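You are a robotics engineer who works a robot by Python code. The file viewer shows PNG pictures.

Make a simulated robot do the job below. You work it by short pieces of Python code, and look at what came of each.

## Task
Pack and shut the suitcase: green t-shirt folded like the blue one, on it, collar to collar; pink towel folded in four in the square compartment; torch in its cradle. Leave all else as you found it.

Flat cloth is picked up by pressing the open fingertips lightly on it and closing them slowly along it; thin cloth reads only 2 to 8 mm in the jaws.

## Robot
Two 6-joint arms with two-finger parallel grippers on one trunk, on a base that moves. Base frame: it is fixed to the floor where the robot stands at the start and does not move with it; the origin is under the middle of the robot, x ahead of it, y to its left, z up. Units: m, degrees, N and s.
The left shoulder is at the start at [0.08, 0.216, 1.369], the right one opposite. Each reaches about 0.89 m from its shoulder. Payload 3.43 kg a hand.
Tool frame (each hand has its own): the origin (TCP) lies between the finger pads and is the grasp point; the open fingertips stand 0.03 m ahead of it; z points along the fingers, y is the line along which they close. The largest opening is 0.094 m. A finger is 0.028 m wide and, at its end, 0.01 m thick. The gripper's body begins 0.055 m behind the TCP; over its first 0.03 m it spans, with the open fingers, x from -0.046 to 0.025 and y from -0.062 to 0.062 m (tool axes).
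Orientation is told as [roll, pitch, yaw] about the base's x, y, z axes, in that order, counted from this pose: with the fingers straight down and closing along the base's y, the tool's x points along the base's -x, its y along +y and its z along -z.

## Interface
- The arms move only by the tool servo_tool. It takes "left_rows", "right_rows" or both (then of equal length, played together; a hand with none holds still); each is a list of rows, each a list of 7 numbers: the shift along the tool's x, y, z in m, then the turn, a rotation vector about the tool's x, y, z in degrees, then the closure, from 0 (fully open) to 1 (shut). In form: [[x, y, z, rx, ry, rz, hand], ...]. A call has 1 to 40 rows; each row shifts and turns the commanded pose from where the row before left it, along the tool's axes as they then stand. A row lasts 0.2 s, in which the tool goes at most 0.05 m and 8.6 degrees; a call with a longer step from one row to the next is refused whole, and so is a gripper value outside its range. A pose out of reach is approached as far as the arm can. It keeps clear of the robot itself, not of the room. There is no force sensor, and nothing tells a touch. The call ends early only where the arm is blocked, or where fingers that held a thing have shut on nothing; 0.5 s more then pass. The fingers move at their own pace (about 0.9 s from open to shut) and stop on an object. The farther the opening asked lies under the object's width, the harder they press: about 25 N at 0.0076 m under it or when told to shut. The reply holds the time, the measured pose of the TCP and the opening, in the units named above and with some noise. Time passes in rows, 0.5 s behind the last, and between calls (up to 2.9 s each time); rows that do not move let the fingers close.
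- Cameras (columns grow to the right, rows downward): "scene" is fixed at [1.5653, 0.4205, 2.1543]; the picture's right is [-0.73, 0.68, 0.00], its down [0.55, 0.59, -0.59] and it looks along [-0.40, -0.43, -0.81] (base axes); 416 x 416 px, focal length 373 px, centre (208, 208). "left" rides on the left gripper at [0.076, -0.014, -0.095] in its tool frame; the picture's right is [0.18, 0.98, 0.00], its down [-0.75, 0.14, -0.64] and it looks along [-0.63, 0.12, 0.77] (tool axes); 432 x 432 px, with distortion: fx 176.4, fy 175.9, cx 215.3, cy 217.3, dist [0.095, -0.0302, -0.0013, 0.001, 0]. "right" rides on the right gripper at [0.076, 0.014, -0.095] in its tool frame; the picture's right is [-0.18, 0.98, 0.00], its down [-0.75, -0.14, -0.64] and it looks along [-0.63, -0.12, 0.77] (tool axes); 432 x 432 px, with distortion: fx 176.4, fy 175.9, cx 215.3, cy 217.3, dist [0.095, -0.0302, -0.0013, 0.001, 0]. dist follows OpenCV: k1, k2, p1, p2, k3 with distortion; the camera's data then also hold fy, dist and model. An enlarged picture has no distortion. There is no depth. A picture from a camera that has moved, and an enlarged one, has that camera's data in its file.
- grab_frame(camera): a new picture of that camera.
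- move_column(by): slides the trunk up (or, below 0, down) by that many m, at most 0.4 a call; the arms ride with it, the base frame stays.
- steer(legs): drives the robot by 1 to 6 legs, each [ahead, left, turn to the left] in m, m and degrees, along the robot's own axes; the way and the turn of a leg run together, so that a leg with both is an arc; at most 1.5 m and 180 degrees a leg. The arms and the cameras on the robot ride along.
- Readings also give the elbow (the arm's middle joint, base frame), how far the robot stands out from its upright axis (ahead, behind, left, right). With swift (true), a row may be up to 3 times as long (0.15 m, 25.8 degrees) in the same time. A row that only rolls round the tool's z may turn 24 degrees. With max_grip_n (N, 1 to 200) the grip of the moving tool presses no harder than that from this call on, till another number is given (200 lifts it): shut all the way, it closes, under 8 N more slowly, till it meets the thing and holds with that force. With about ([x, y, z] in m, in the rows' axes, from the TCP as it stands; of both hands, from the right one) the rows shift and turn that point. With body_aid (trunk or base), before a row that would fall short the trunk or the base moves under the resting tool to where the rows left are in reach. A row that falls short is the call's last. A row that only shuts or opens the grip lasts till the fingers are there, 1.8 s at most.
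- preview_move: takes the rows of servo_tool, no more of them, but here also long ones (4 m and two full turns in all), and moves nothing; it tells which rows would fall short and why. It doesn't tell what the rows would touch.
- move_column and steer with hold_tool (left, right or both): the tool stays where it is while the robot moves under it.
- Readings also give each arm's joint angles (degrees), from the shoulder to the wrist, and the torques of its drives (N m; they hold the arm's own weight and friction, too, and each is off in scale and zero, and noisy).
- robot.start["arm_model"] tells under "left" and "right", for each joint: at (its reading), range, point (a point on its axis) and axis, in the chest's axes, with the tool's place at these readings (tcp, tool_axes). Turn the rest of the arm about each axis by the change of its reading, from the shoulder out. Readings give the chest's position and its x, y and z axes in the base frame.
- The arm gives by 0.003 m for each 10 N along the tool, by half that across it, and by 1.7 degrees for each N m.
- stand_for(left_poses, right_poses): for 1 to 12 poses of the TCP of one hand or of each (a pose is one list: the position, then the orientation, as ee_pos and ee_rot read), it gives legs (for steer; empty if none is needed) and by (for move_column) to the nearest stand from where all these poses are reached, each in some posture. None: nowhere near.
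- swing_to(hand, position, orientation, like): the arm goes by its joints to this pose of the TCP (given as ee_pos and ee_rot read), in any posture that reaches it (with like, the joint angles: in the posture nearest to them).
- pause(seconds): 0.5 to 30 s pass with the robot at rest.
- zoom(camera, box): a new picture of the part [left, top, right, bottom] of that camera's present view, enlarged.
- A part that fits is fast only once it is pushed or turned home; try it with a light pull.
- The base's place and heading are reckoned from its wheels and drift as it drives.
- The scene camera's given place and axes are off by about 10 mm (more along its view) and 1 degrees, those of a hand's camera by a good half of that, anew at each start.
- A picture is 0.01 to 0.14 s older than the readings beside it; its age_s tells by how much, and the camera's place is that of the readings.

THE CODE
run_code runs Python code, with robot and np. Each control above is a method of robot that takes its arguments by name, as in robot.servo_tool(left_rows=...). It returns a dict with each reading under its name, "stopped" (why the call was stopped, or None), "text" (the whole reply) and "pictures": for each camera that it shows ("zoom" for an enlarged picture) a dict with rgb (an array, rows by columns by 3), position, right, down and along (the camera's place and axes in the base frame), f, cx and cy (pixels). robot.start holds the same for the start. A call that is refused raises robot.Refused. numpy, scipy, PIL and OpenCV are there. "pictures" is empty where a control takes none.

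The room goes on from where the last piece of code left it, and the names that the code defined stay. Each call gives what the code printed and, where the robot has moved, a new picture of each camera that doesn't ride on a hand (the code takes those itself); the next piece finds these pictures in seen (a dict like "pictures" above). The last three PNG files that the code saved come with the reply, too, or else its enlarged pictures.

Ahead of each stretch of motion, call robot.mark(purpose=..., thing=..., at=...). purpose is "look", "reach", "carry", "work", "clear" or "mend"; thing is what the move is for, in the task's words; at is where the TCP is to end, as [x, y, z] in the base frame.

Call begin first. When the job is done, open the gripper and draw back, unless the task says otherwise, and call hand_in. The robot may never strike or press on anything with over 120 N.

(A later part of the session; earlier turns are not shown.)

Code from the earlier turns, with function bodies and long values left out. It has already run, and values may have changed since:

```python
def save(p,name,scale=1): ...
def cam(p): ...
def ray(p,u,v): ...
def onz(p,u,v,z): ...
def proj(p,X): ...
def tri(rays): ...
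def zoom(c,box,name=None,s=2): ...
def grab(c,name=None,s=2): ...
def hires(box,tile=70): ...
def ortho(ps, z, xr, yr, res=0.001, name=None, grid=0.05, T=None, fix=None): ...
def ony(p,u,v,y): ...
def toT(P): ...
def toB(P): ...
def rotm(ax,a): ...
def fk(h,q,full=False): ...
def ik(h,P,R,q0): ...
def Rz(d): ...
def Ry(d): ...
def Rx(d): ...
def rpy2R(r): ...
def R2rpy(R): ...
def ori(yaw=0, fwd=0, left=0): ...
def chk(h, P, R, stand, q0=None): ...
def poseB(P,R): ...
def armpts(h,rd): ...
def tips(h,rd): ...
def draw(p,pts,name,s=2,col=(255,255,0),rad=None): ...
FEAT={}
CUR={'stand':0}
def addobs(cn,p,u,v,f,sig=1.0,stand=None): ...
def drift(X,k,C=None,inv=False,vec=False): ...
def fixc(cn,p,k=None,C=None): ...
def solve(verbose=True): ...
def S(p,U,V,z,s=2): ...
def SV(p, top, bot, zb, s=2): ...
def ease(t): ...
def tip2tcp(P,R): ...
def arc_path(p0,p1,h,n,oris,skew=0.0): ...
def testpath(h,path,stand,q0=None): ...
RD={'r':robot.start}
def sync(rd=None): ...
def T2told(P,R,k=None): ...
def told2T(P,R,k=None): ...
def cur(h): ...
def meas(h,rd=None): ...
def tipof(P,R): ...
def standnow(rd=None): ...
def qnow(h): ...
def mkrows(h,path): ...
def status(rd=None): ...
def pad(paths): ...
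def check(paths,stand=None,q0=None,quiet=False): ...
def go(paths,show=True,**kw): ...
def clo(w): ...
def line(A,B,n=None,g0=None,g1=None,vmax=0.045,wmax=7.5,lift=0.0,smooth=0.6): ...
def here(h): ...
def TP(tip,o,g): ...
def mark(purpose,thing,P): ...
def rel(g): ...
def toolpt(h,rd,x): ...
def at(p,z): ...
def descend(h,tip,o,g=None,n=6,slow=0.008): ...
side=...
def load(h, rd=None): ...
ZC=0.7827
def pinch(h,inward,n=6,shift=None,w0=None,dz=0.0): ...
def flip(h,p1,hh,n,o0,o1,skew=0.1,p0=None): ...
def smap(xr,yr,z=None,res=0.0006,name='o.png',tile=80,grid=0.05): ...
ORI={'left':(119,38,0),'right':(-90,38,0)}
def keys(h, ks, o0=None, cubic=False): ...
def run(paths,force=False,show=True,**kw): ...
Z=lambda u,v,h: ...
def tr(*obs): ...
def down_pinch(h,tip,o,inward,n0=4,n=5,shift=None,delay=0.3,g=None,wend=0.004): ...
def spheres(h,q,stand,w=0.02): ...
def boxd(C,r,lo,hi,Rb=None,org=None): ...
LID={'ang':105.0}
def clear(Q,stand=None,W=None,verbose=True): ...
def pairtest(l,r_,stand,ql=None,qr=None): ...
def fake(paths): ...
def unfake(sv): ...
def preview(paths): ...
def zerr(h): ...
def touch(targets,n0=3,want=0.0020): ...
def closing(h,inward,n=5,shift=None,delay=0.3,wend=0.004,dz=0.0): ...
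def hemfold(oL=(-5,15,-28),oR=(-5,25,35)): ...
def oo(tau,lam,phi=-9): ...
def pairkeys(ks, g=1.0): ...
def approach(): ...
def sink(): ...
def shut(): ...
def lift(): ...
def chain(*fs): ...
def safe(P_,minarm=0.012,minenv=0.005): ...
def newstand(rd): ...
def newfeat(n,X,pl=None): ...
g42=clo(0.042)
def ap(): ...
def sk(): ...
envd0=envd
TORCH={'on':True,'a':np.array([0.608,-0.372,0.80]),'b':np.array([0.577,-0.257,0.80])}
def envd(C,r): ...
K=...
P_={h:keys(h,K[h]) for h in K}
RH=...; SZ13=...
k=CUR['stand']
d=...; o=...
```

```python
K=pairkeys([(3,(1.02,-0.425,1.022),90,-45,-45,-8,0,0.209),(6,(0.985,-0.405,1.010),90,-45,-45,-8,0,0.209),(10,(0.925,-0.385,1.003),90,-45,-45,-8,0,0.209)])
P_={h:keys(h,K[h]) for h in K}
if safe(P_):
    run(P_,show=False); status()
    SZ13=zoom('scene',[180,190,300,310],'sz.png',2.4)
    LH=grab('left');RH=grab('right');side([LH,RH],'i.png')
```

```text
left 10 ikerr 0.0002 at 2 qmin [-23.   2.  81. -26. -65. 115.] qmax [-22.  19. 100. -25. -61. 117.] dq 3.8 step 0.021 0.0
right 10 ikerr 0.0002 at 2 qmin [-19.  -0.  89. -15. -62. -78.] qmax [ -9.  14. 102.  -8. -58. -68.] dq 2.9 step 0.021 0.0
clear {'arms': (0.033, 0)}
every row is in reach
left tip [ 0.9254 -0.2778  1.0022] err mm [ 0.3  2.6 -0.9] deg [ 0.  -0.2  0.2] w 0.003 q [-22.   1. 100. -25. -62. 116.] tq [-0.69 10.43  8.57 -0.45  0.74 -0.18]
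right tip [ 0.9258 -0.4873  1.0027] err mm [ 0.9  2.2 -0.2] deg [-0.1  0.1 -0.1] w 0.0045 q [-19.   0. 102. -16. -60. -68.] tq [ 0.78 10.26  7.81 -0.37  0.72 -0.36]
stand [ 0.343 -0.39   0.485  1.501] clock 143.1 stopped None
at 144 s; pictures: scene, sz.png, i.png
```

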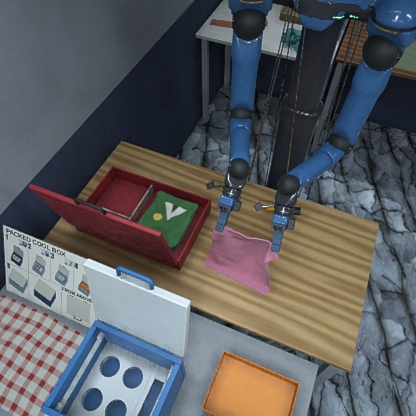

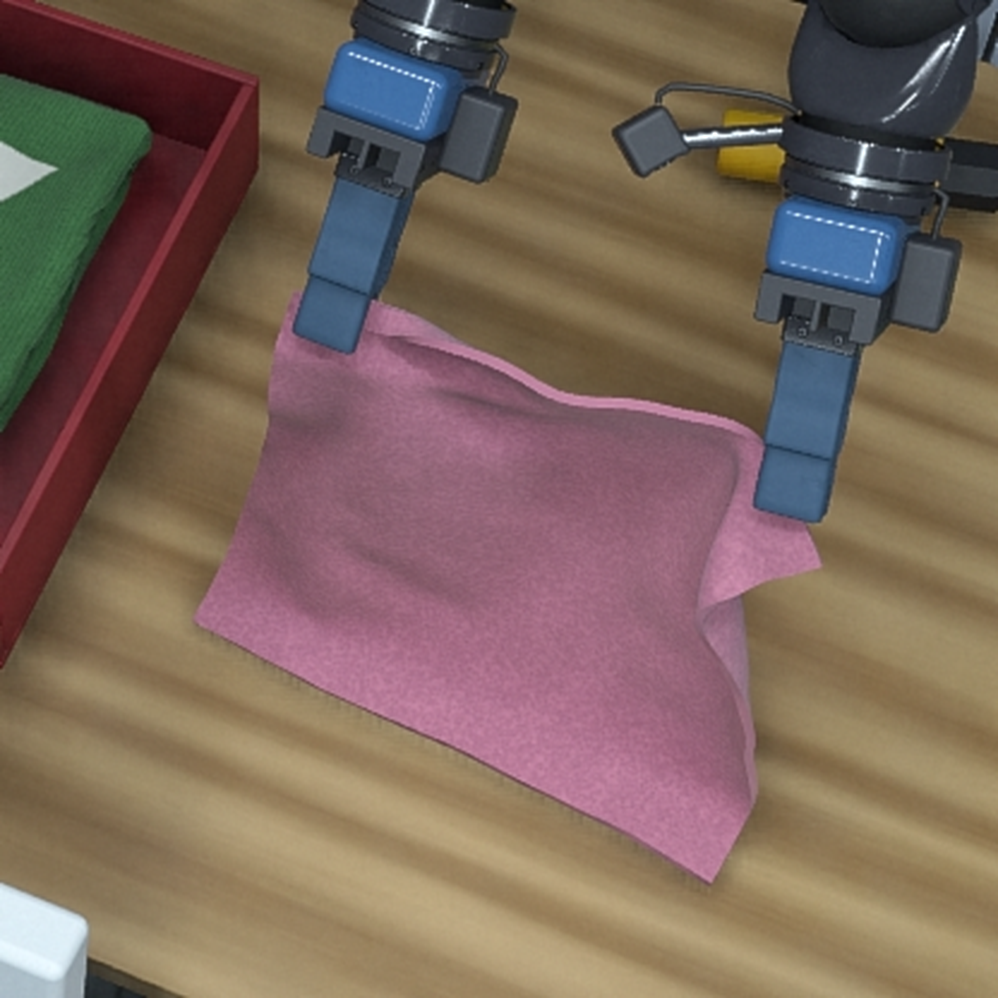

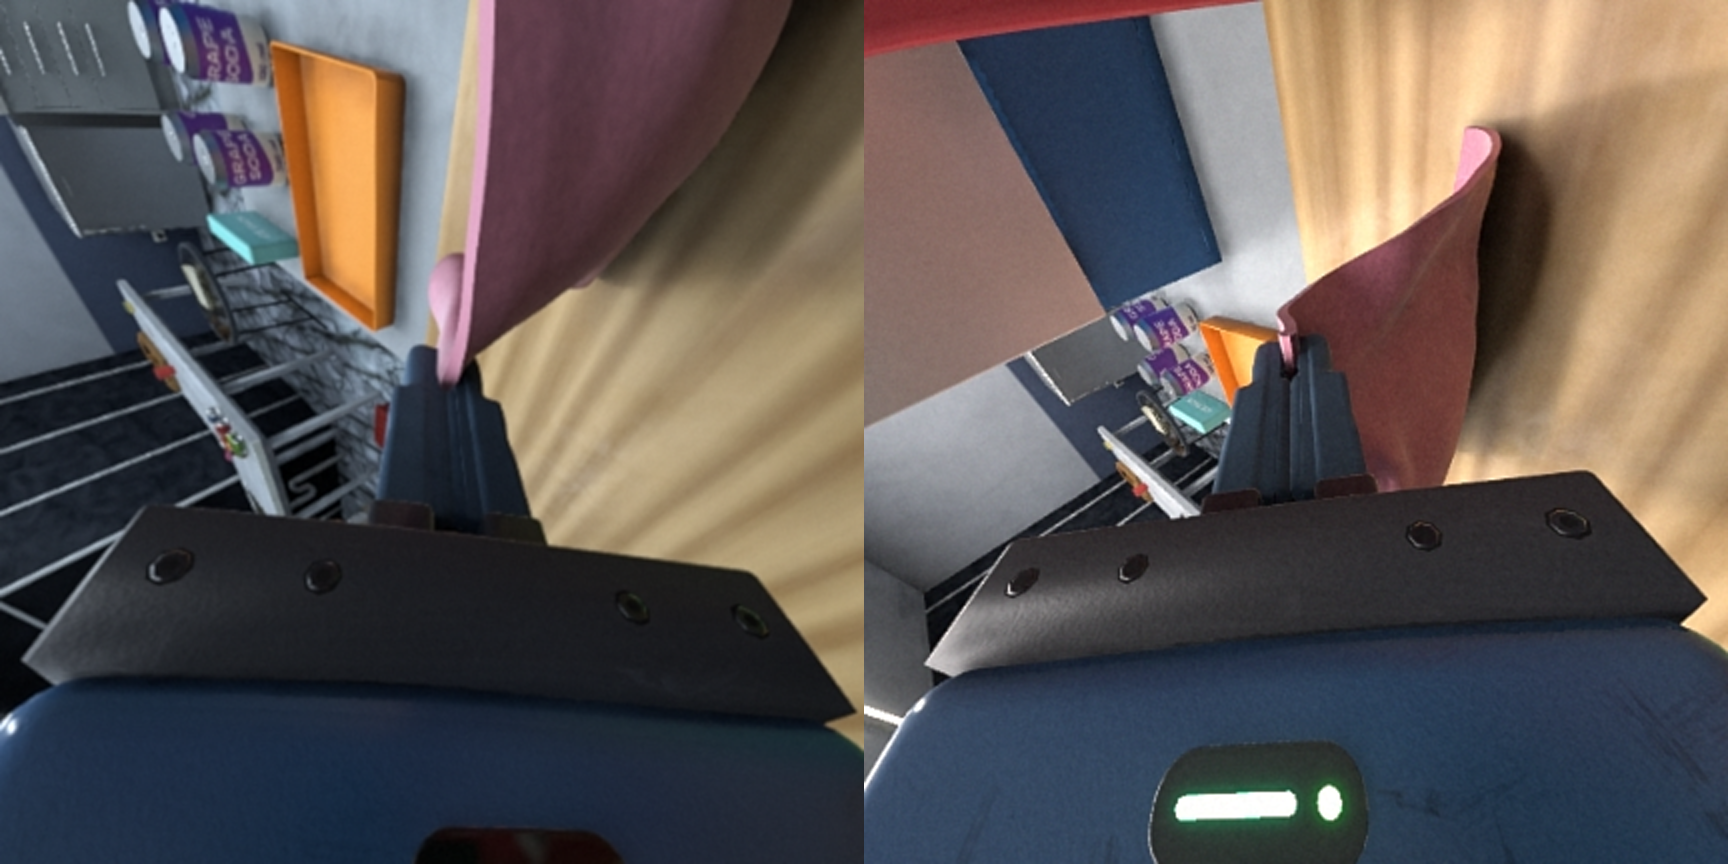

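```python
print([S(SZ13,*p,0.787,2.4).round(3) for p in [(195,622),(711,884)]])
g20=clo(0.02)
K=pairkeys([(4,(0.855,-0.397,0.935),90,-45,-45,-12,4,0.208),(8,(0.78,-0.405,0.858),90,-42,-42,-16,10,0.206),(12,(0.722,-0.408,0.81),90,-34,-34,-20,12,0.205),
  (13,(0.72,-0.408,0.807),90,-32,-32,-20,12,0.205),(15,(0.716,-0.408,0.806),90,-28,-28,-18,12,0.207,g20),(19,(0.675,-0.405,0.812),90,-15,-15,-8,6,0.225,g20),(23,(0.675,-0.405,0.88),90,-12,-12,0,0,0.25,g20)])
P_={h:keys(h,K[h]) for h in K}
mark('work','pink towel',(0.705,-0.408,0.835))
if safe(P_):
    run(P_,show=False); status()
    _=smap((0.6,1.08),(-0.62,-0.14),z=ZC+0.004,res=0.0005)
    LI=grab('left');RI=grab('right');side([LI,RI],'i.png')
```

```text
[array([ 0.978, -0.532,  0.787]), array([ 1.004, -0.259,  0.787])]
left 23 ikerr 0.0002 at 12 qmin [-51. -20.  78. -46. -79. 117.] qmax [-23.   0. 110.  -6. -59. 157.] dq 5.9 step 0.032 4.8
right 23 ikerr 0.0002 at 22 qmin [-20. -23.  91. -15. -78. -80.] qmax [-14.  -2. 111.   7. -30. -66.] dq 6.1 step 0.032 4.2
clear {'arms': (0.028, 11), 'l_torch': (0.03, 12), 'r_case': (0.049, 8)}
every row is in reach
left tip [ 0.6761 -0.278   0.8798] err mm [ 1.2  2.  -0.1] deg [-0.   0.1  0.1] w 0.0201 q [-27. -20. 110.  -6. -79. 118.] tq [-1.16  4.34  7.24 -0.27  0.17 -0.2 ]
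right tip [ 0.6755 -0.5281  0.8799] err mm [ 0.5  1.9 -0.1] deg [-0.1 -0.   0.1] w 0.0204 q [-20. -22. 111.  -4. -78. -69.] tq [ 0.16  1.73  6.98 -0.23  0.26 -0.19]
stand [ 0.343 -0.39   0.485  1.501] clock 148.7 stopped None
at 149 s; pictures: scene, o.png, i.png
```

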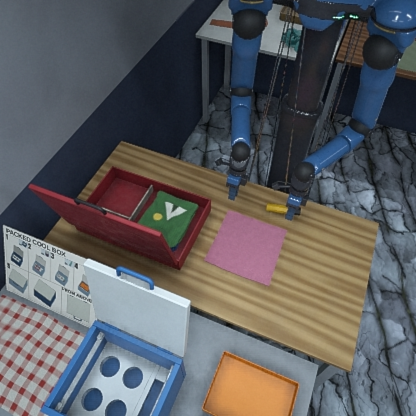

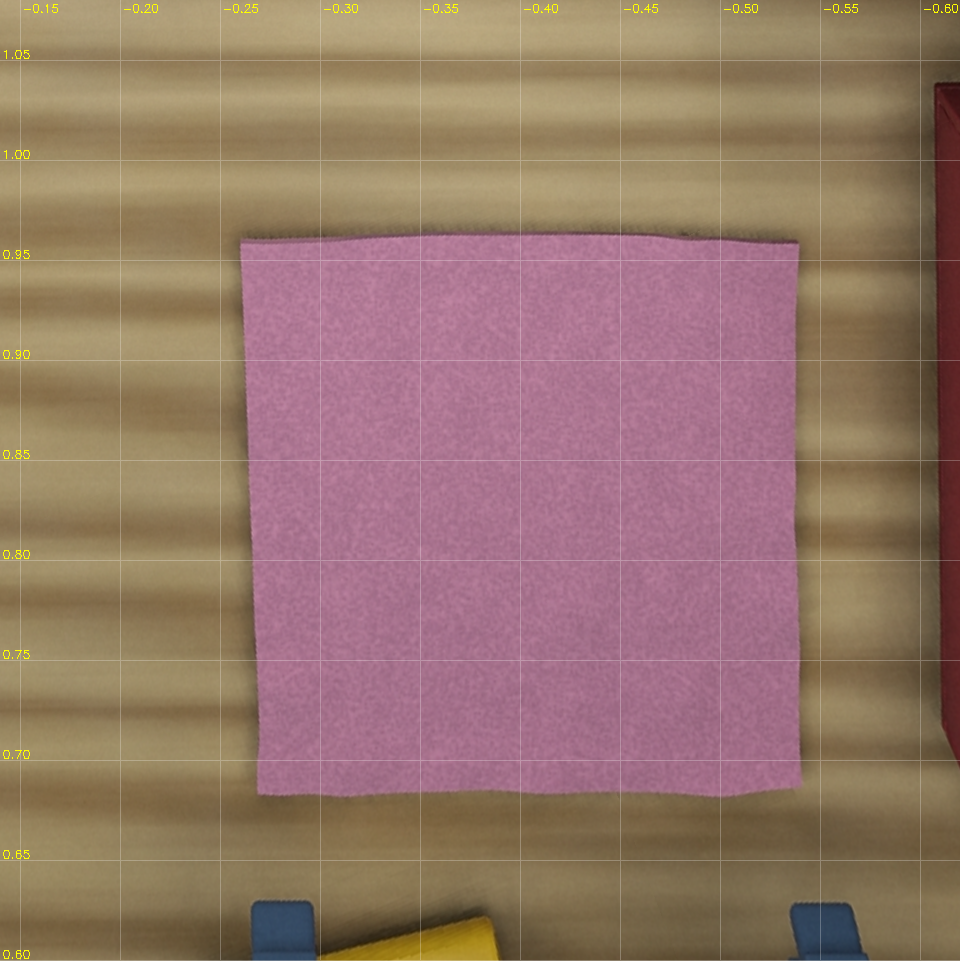

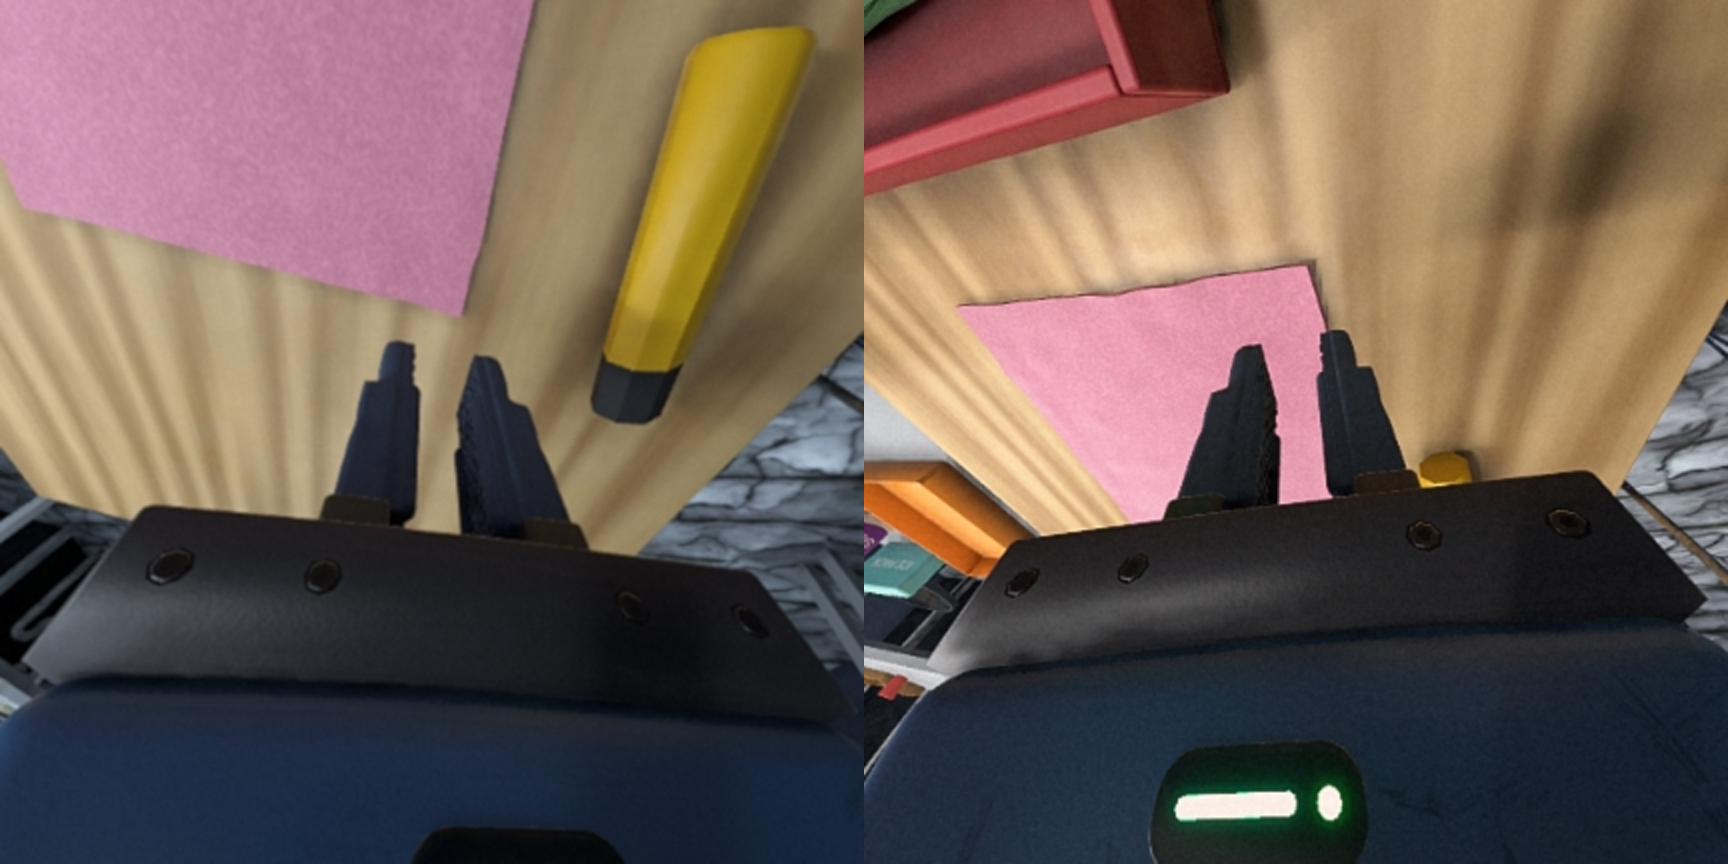

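```python
ZT=smap((0.6,1.08),(-0.62,-0.14),z=ZC+0.004,name=None)[1]
def scn_px(ps,X):
    best=None
    for p in ps:
        u,v=proj(p,toB(X))[0]; m=min(u,v,416-u,416-v)
        if best is None or m>best[0]: best=(m,p,u,v)
    return best[1:]
ZS=zoom('scene',[200,203,290,293])
def mapobs(n,X,sig=1.0,pl=None):
    # a point read off the scene map, put back as a scene observation
    newfeat(n,X,pl); u,v=proj(fixc('scene',ZS),toB(X))[0]; addobs('scene',ZS,u,v,n,sig)
for n,X in {'tFL':(0.9585,-0.2603,ZC+.004),'tFR':(0.9575,-0.539,ZC+.004),'tNL':(0.6825,-0.269,ZC+.004),'tNR':(0.686,-0.5405,ZC+.004)}.items(): mapobs(n,X,1.0,0.005)
addobs('left',LI,462/2,317/2,'tNL',0.7);addobs('left',LI,22/2,208/2,'tFL',1.2);addobs('right',RI,442/2,265/2,'tNR',0.7);addobs('right',RI,96/2,306/2,'tFR',1.2)
solve(); sync()
for n in ('tFL','tFR','tNL','tNR'): print(n,toT(FEAT[n][0]).round(4))
mark('reach','pink towel',(0.943,-0.279,0.815))
rd=robot.move_column(by=-0.11,hold_tool='both'); RD['r']=rd; sync(); status()
ORI['left']=oo(-12,0,90);ORI['right']=oo(-12,0,90)
oT=oo(7.5,0,90); tL=np.array([0.943,-0.279,0.7835]); tR=np.array([0.942,-0.521,0.7835])
P_={'left':keys('left',[(7,(0.88,-0.279,0.86),oo(0,0,90),g42),(10,tL+[0,0,0.035],oT,g42)]),'right':keys('right',[(7,(0.88,-0.521,0.86),oo(0,0,90),g42),(10,tR+[0,0,0.035],oT,g42)])}
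if safe(P_):
    run(P_,show=False); status()
    LA=grab('left');RA=grab('right')
    b=ortho([fixc('right',RA)],ZC+.004,(0.86,1.02),(-0.6,-0.44),0.00025,'b.png',0.02,T=toB)
    a=ortho([fixc('left',LA)],ZC+.004,(0.86,1.02),(-0.36,-0.2),0.00025,'a.png',0.02,T=toB)
```

```text
scene [ 0.  -2.1  5.4] [-0.8   0.09  0.06]
left [-3.3 -0.4  7. ] [-0.11  0.16 -0.  ]
right [-0.3  3.   4.1] [-0.24  0.07  0.08]
z 0.7817 +- 0.0008 D {0: array([0., 0., 0.]), 1: array([-3.1,  0.6, -0.2]), 2: array([-6.9, -2.2,  0. ]), 3: array([-8.9,  0.2, -0.3]), 4: array([-6. ,  4.8, -0.7])}
big [('scene', 0, 'known', array([-0.7, -2.1])), ('scene', 0, 'known', array([ 2.5, -2.2])), ('right', 1, 'known', array([-2.8, -0. ]))] rms 0.62
tFL [ 0.9588 -0.2603  0.7867]
tFR [ 0.9573 -0.5391  0.7867]
tNL [ 0.682  -0.2687  0.7867]
tNR [ 0.6872 -0.5405  0.7867]
left tip [ 0.6796 -0.2765  0.88  ] err mm [0. 0. 0.] deg [0. 0. 0.] w 0.0201 q [ -27.  -18.  129.   -6. -100.  116.] tq [-0.59  4.16  7.06 -0.16  0.33 -0.25]
right tip [ 0.6773 -0.5265  0.8805] err mm [0. 0. 0.] deg [0. 0. 0.] w 0.0204 q [-20. -21. 130.  -4. -98. -70.] tq [ 0.32  2.18  7.05 -0.19  0.25 -0.23]
stand [ 0.346 -0.386  0.009  1.391] clock 150.9 stopped None
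left 10 ikerr 0.0002 at 0 qmin [ -26.  -17.   47.   -5. -105.  101.] qmax [-11.  37. 127.   1. -91. 115.] dq 16.1 step 0.04 3.1
right 10 ikerr 0.0002 at 0 qmin [ -19.  -19.   49.   -4. -105.  -82.] qmax [ -8.  35. 129.   1. -92. -71.] dq 15.5 step 0.04 3.1
clear {}
every row is in reach
left tip [ 0.9439 -0.2798  0.8186] err mm [ 0.8 -0.9  0.2] deg [-0.  -0.1 -0. ] w 0.042 q [-11.  37.  47.   2. -91. 101.] tq [-0.63 19.49  6.51 -0.03 -0.23 -0.21]
right tip [ 0.9428 -0.522   0.8181] err mm [ 0.8 -0.9 -0.4] deg [-0.2  0.  -0.2] w 0.0426 q [ -8.  36.  49.   1. -92. -82.] tq [ 0.24 18.84  7.   -0.17 -0.27 -0.19]
stand [ 0.346 -0.386  0.009  1.391] clock 153.4 stopped None
at 153 s; pictures: scene, b.png, a.png
```

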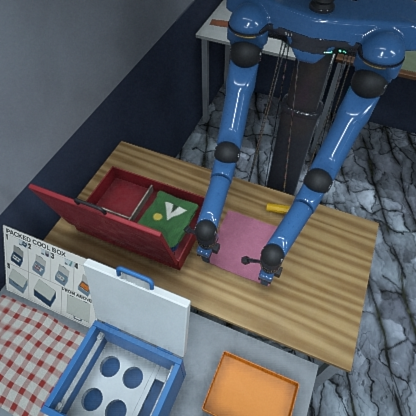

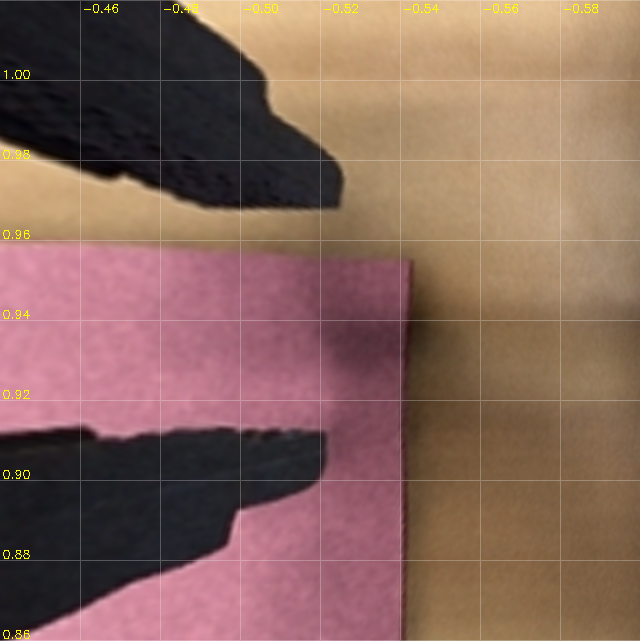

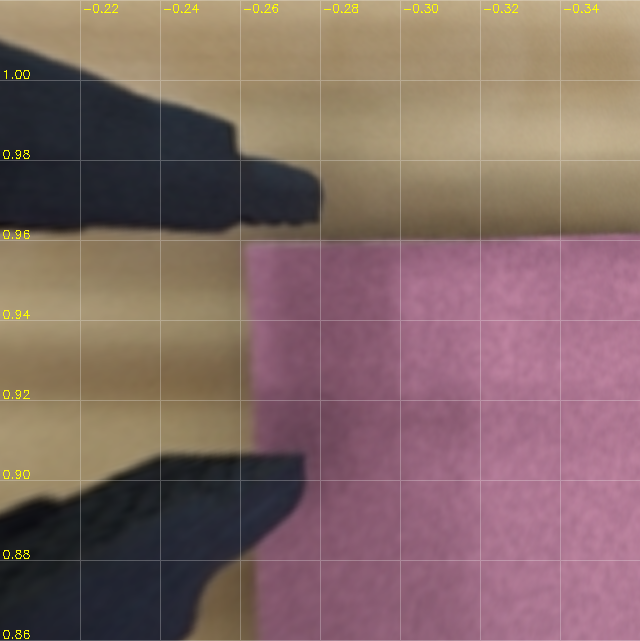

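```python
tL=np.array([0.9425,-0.2795,0.7835]); tR=np.array([0.9395,-0.522,0.7835])
P_={'left':keys('left',[(3,tL+[0,0,0.007],oT,g42),(5,tL,oT,g42)]),'right':keys('right',[(3,tR+[0,0,0.007],oT,g42),(5,tR,oT,g42)])}
if safe(P_):
    run(P_,show=False); status()
    if max(zerr('left'),zerr('right'))<0.004:
        mark('work','pink towel',(0.71,-0.285,0.83))
        rd=go({h:closing(h,[-1,0,0],n=6,wend=0.009,dz=0.0012) for h in ('left','right')})
        side([zoom('left',[110,60,330,280]),zoom('right',[110,60,330,280])],'h.png')
        if min(rd['left_gripper_width'],rd['right_gripper_width'])>0.0025:
            P_={'left':keys('left',[(3,Z(0.895,-0.28,0.04),oo(0,0,90),1),(7,Z(0.83,-0.282,0.082),oo(-14,0,90),1),(11,Z(0.768,-0.284,0.056),oo(-27,0,90),1),(14,Z(0.726,-0.285,0.027),oo(-33,0,90),1)]),
                'right':keys('right',[(3,Z(0.893,-0.522,0.04),oo(0,0,90),1),(7,Z(0.83,-0.523,0.082),oo(-14,0,90),1),(11,Z(0.77,-0.524,0.056),oo(-27,0,90),1),(14,Z(0.731,-0.525,0.027),oo(-33,0,90),1)])}
            if safe(P_):
                run(P_,show=False); status()
                _=smap((0.6,1.0),(-0.62,-0.2),z=ZC+0.008,res=0.0005)
                LA=grab('left');RA=grab('right');side([LA,RA],'i.png')
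```

```text
left 5 ikerr 0.0002 at 3 qmin [-11.  37.  34.   1. -90. 101.] qmax [-11.  40.  45.   1. -81. 101.] dq 4.2 step 0.012 0.0
right 5 ikerr 0.0001 at 3 qmin [ -8.  36.  39.   1. -91. -82.] qmax [ -8.  38.  48.   1. -84. -82.] dq 3.3 step 0.012 0.0
clear {'r_case': (0.034, 4)}
every row is in reach
left tip [ 0.9426 -0.2801  0.7837] err mm [-0.  -0.6  0.3] deg [-0.  -0.2 -0. ] w 0.042 q [-11.  40.  34.   2. -81. 101.] tq [-1.24 19.74  6.42 -0.05 -0.08 -0.2 ]
right tip [ 0.9394 -0.5235  0.7841] err mm [-0.2 -1.4  0.7] deg [-0.2 -0.2 -0.2] w 0.042 q [ -8.  37.  40.   1. -84. -82.] tq [ 0.45 18.38  5.77 -0.05  0.22 -0.24]
stand [ 0.345 -0.386  0.004  1.391] clock 154.7 stopped None
left tip [ 0.9268 -0.2804  0.7847] err mm [ 0.7 -0.9  0.1] deg [-0.  -0.3 -0. ] w 0.0027 q [-12.  35.  44.   2. -86. 102.] tq [-1.06 18.97  6.59 -0.04 -0.13 -0.14]
right tip [ 0.9236 -0.5231  0.7847] err mm [ 0.5 -1.   0.1] deg [-0.1 -0.2 -0.3] w 0.0045 q [ -8.  32.  48.   1. -88. -81.] tq [ 0.35 17.95  6.64 -0.12 -0.17 -0.22]
stand [ 0.346 -0.386  0.009  1.391] clock 157.4 stopped None
left 14 ikerr 0.0001 at 1 qmin [-34. -23.  51. -20. -97. 102.] qmax [-12.  32. 115.   1. -63. 128.] dq 12.8 step 0.023 3.7
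right 14 ikerr 0.0001 at 1 qmin [-23. -26.  55. -15. -98. -81.] qmax [ -9.  30. 116.   1. -59. -63.] dq 12.0 step 0.023 3.7
clear {'l_torch': (0.044, 13), 'r_case': (0.043, 0)}
every row is in reach
left tip [ 0.726  -0.2847  0.8096] err mm [ 0.   0.4 -0.1] deg [-0.1 -0.   0.1] w 0.0027 q [-34. -24. 114. -20. -63. 128.] tq [-0.62  4.    7.16 -0.32  0.52 -0.31]
right tip [ 0.731  -0.5254  0.8099] err mm [-0.  -0.4  0.1] deg [ 0.1 -0.1 -0.1] w 0.0042 q [-23. -26. 115. -14. -59. -63.] tq [ 0.01  0.7   7.58 -0.53  0.64 -0.22]
stand [ 0.346 -0.386  0.009  1.391] clock 160.7 stopped None
at 161 s; pictures: scene, h.png, o.png, i.png
```

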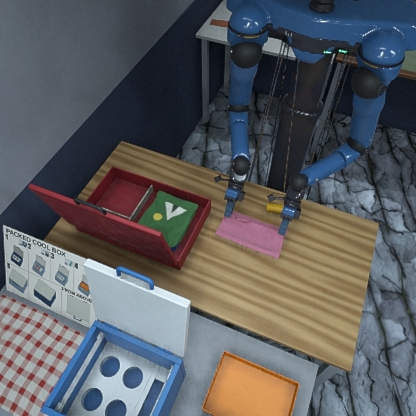

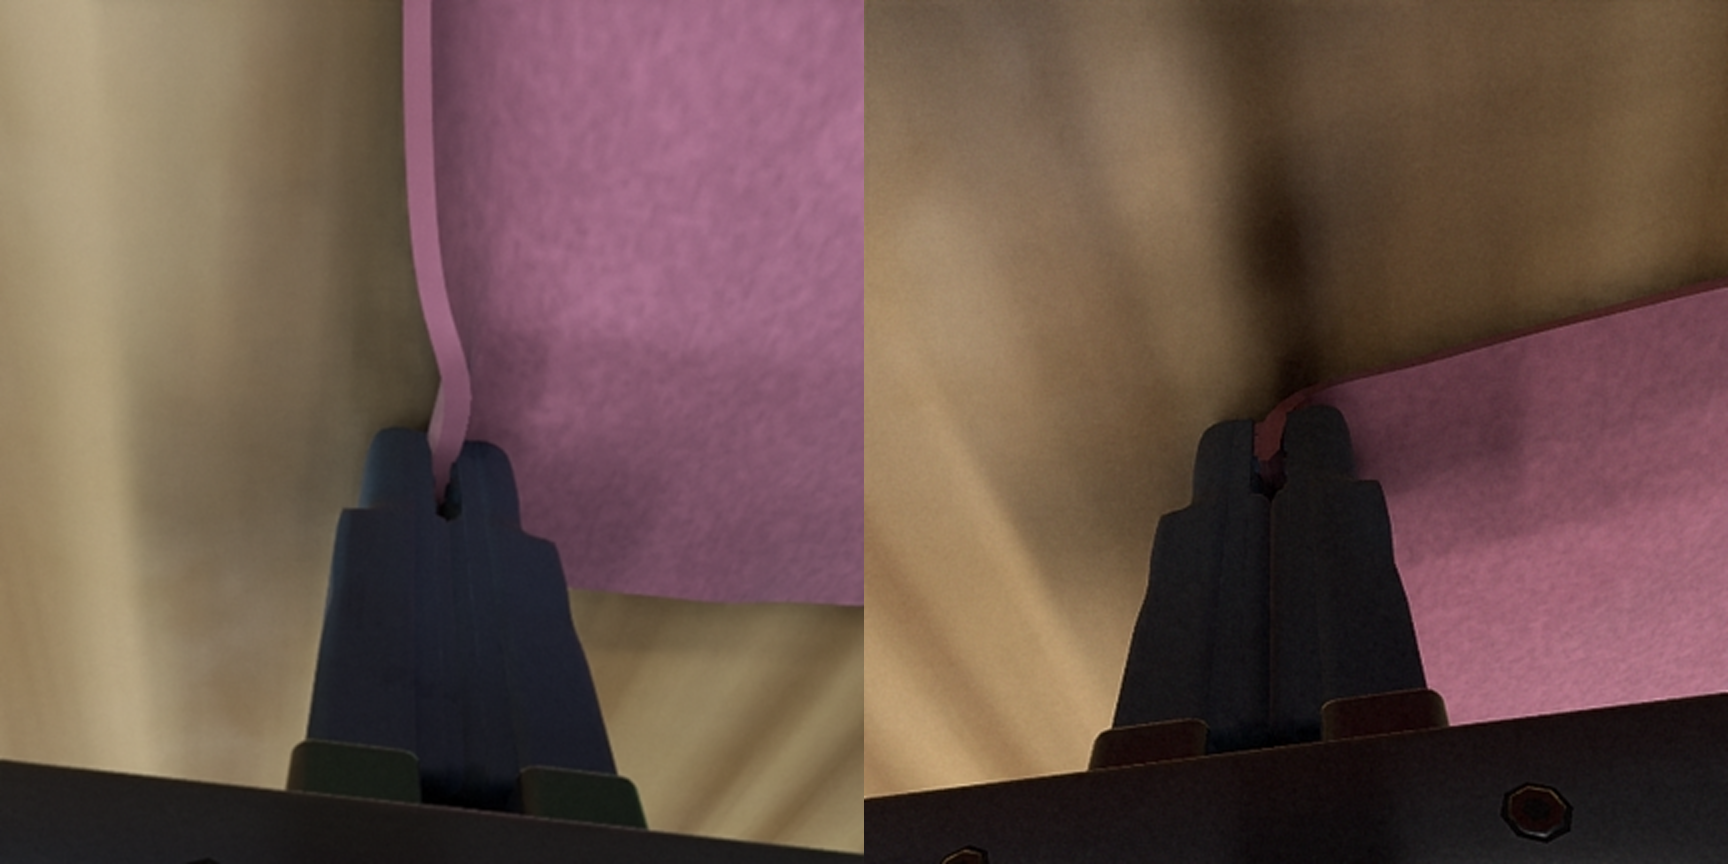

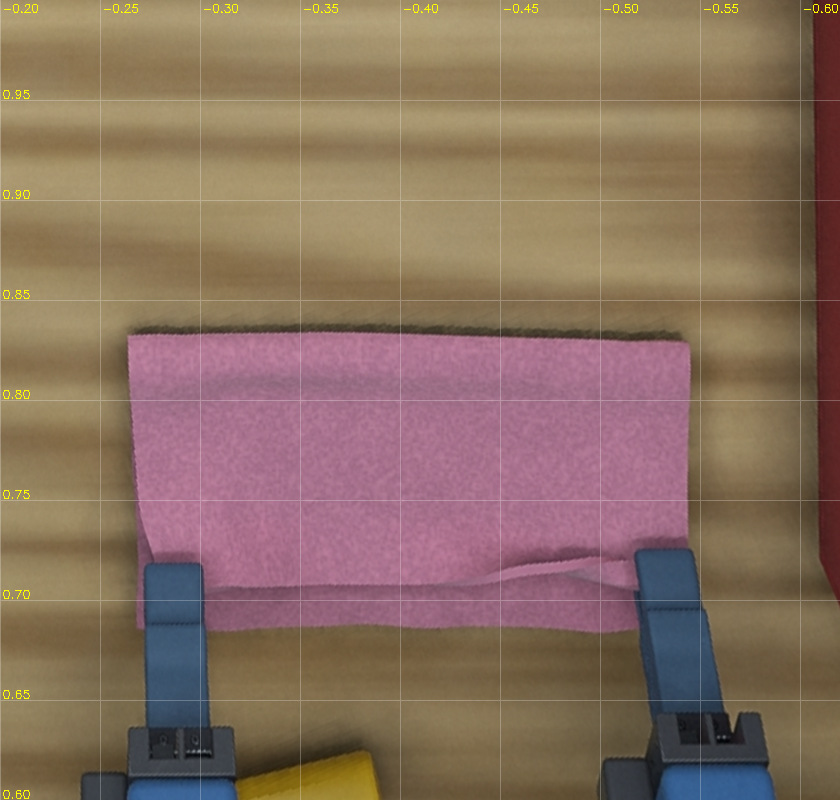

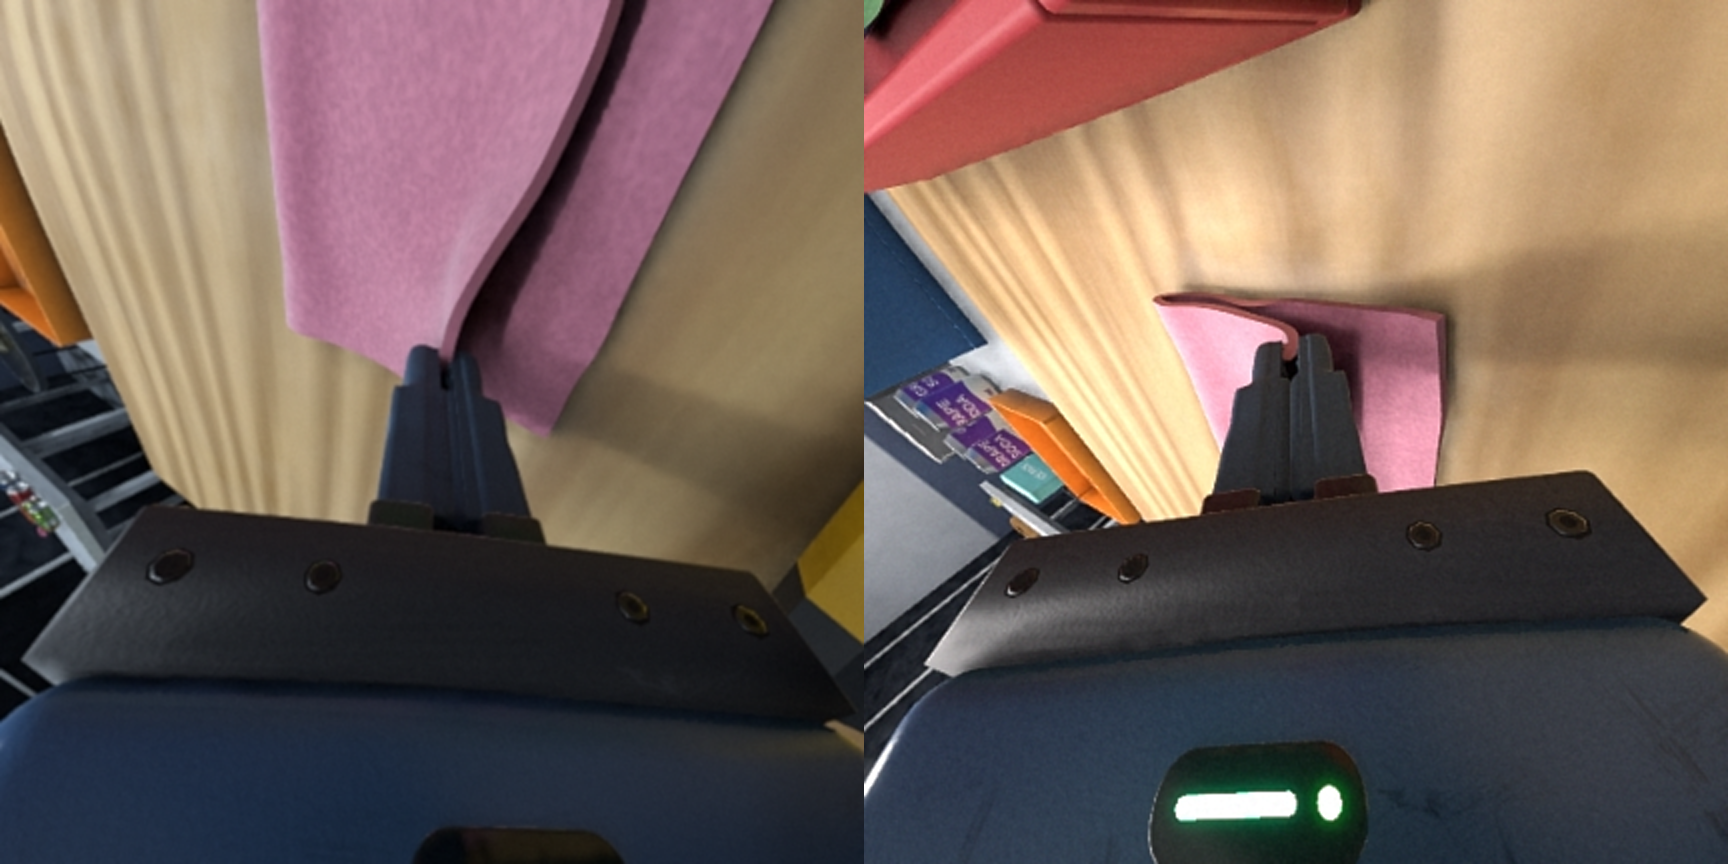

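```python
P_={'left':keys('left',[(3,Z(0.702,-0.286,0.021),oo(-32,0,90),1),(4,Z(0.702,-0.286,0.021),oo(-31,0,90),1),(6,Z(0.70,-0.286,0.023),oo(-28,0,90),g20),(9,Z(0.672,-0.286,0.03),oo(-18,0,90),g20),(13,Z(0.665,-0.27,0.09),oo(-10,0,90),g20)]),
    'right':keys('right',[(3,Z(0.705,-0.525,0.02),oo(-32,0,90),1),(4,Z(0.705,-0.525,0.02),oo(-31,0,90),1),(6,Z(0.703,-0.525,0.022),oo(-28,0,90),g20),(9,Z(0.672,-0.525,0.025),oo(-18,0,90),g20),(13,Z(0.665,-0.525,0.09),oo(-10,0,90),g20)])}
mark('clear','pink towel',Z(0.665,-0.27,0.12))
if safe(P_):
    run(P_,show=False); status()
    _=smap((0.6,0.9),(-0.6,-0.2),z=ZC+0.008,res=0.0004,grid=0.02)
    LA=grab('left');RA=grab('right');side([LA,RA],'i.png')
```

```text
left 13 ikerr 0.0002 at 12 qmin [ -37.  -26.  114.  -21. -100.  116.] qmax [-27. -20. 129.  -5. -63. 133.] dq 6.3 step 0.021 3.8
right 13 ikerr 0.0002 at 4 qmin [-26. -29. 115. -16. -99. -70.] qmax [-21. -22. 130.  -4. -58. -59.] dq 7.3 step 0.023 3.8
clear {'l_torch': (0.03, 2)}
every row is in reach
left tip [ 0.6649 -0.2695  0.8727] err mm [-0.2  0.6 -0. ] deg [-0.2 -0.2  0.1] w 0.0198 q [-27. -20. 129.  -4. -99. 116.] tq [-1.2   4.    6.91 -0.27  0.1  -0.23]
right tip [ 0.6649 -0.5251  0.873 ] err mm [-0.1 -0.1  0.4] deg [ 0.1  0.1 -0. ] w 0.0204 q [-21. -22. 130.  -4. -99. -70.] tq [ 0.66  2.01  6.95 -0.07  0.08 -0.31]
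stand [ 0.346 -0.386  0.009  1.391] clock 163.9 stopped None
at 164 s; pictures: scene, o.png, i.png
```

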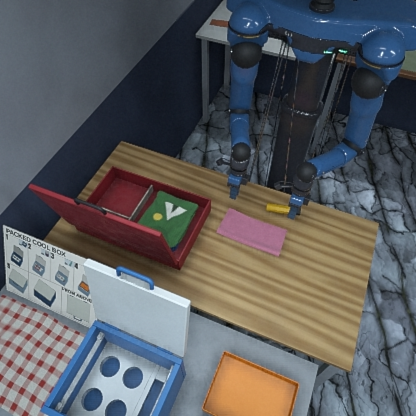

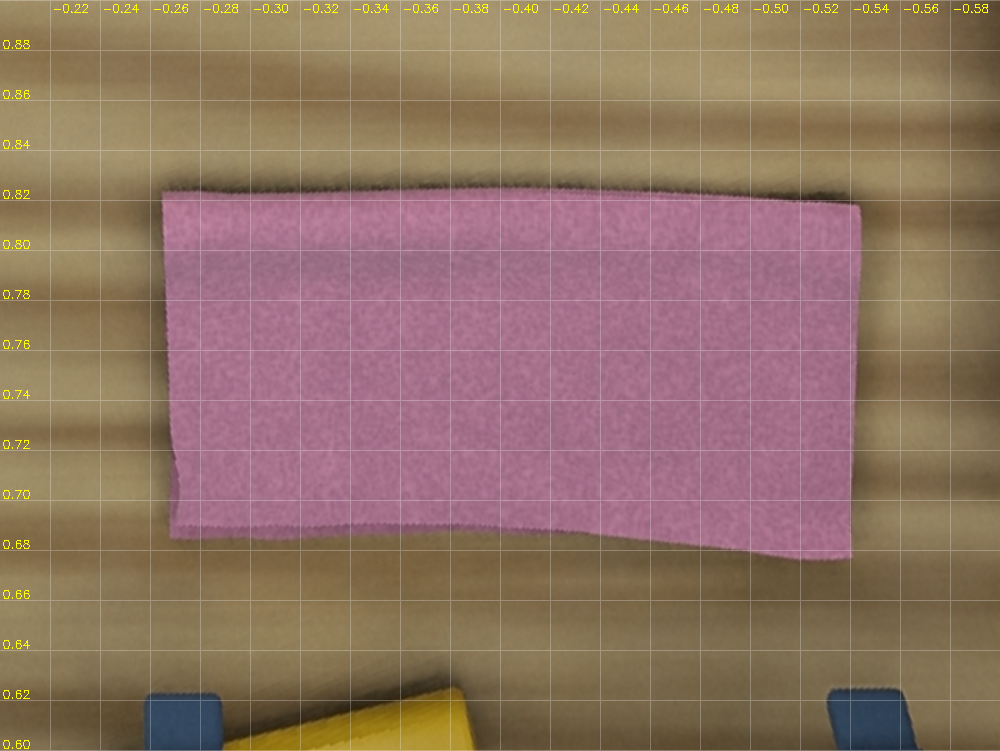

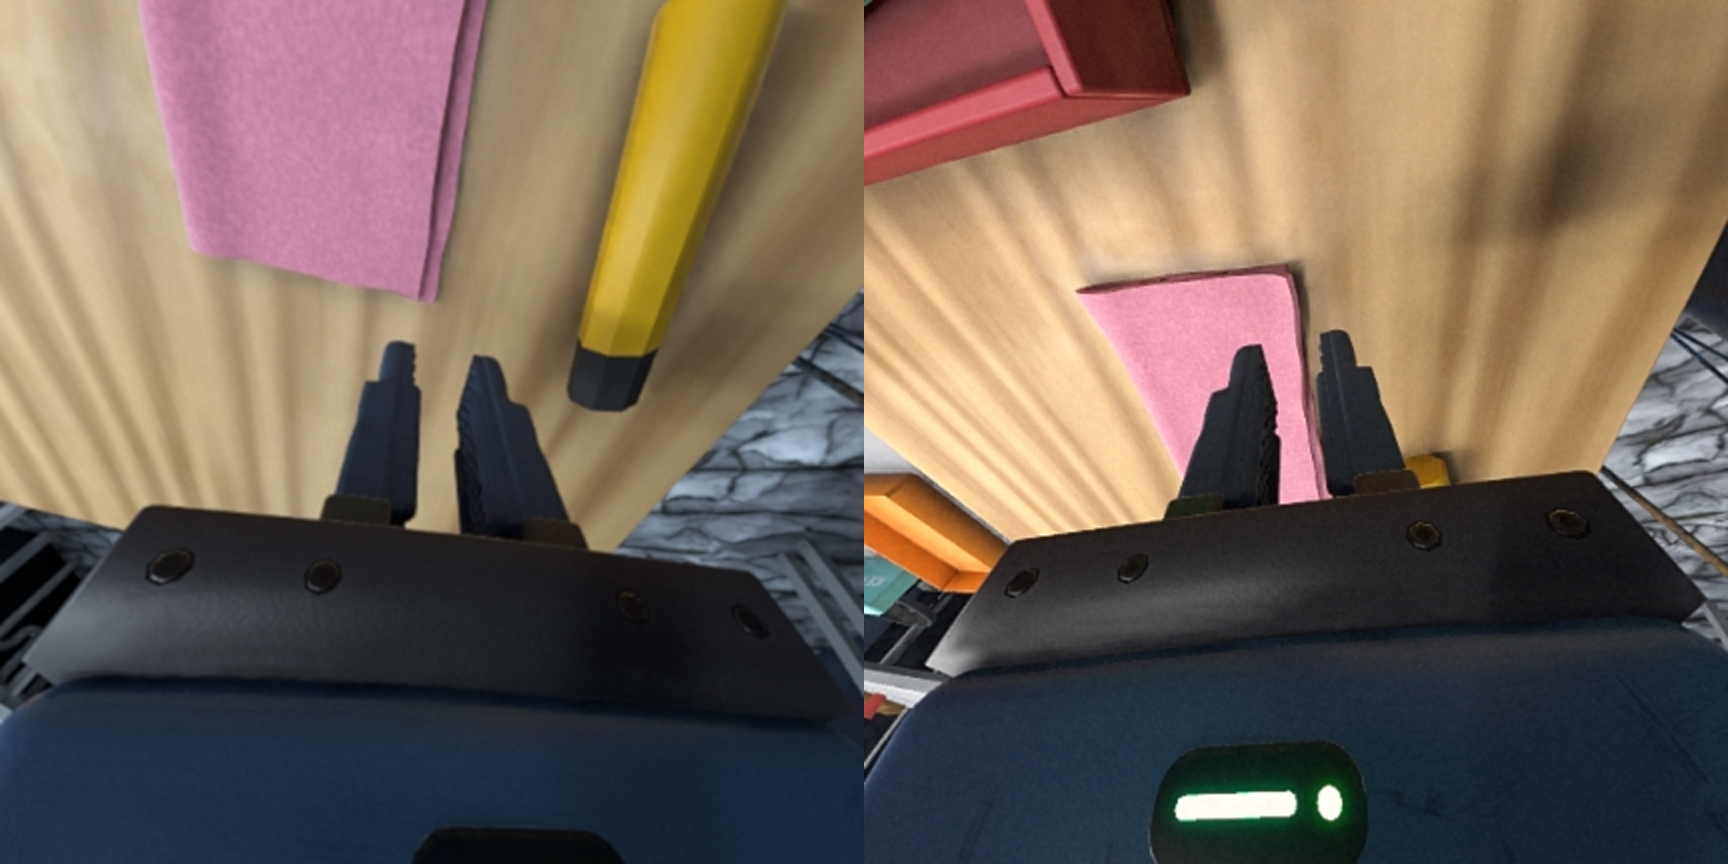

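```python
import inspect
status()
```

```text
left tip [ 0.6649 -0.2695  0.8727] err mm [-0.2  0.6 -0. ] deg [-0.2 -0.2  0.1] w 0.0198 q [-27. -20. 129.  -4. -99. 116.] tq [-1.2   4.    6.91 -0.27  0.1  -0.23]
right tip [ 0.6649 -0.5251  0.873 ] err mm [-0.1 -0.1  0.4] deg [ 0.1  0.1 -0. ] w 0.0204 q [-21. -22. 130.  -4. -99. -70.] tq [ 0.66  2.01  6.95 -0.07  0.08 -0.31]
stand [ 0.346 -0.386  0.009  1.391] clock 163.9 stopped None
at 164 s; pictures: none, as the robot has not moved
```

```python
print(TORCH,LID)
sc=grab('scene','sc.png',2)
raw,ps=smap((0.5,1.15),(-1.15,-0.15),ZC,0.001,'map.png')
L=grab('left'); R=grab('right'); side([L,R],'lr.png')
```

```text
{'on': True, 'a': array([ 0.608, -0.372,  0.8  ]), 'b': array([ 0.577, -0.257,  0.8  ])} {'ang': 105.0}
at 164 s; pictures: sc.png, map.png, lr.png
```

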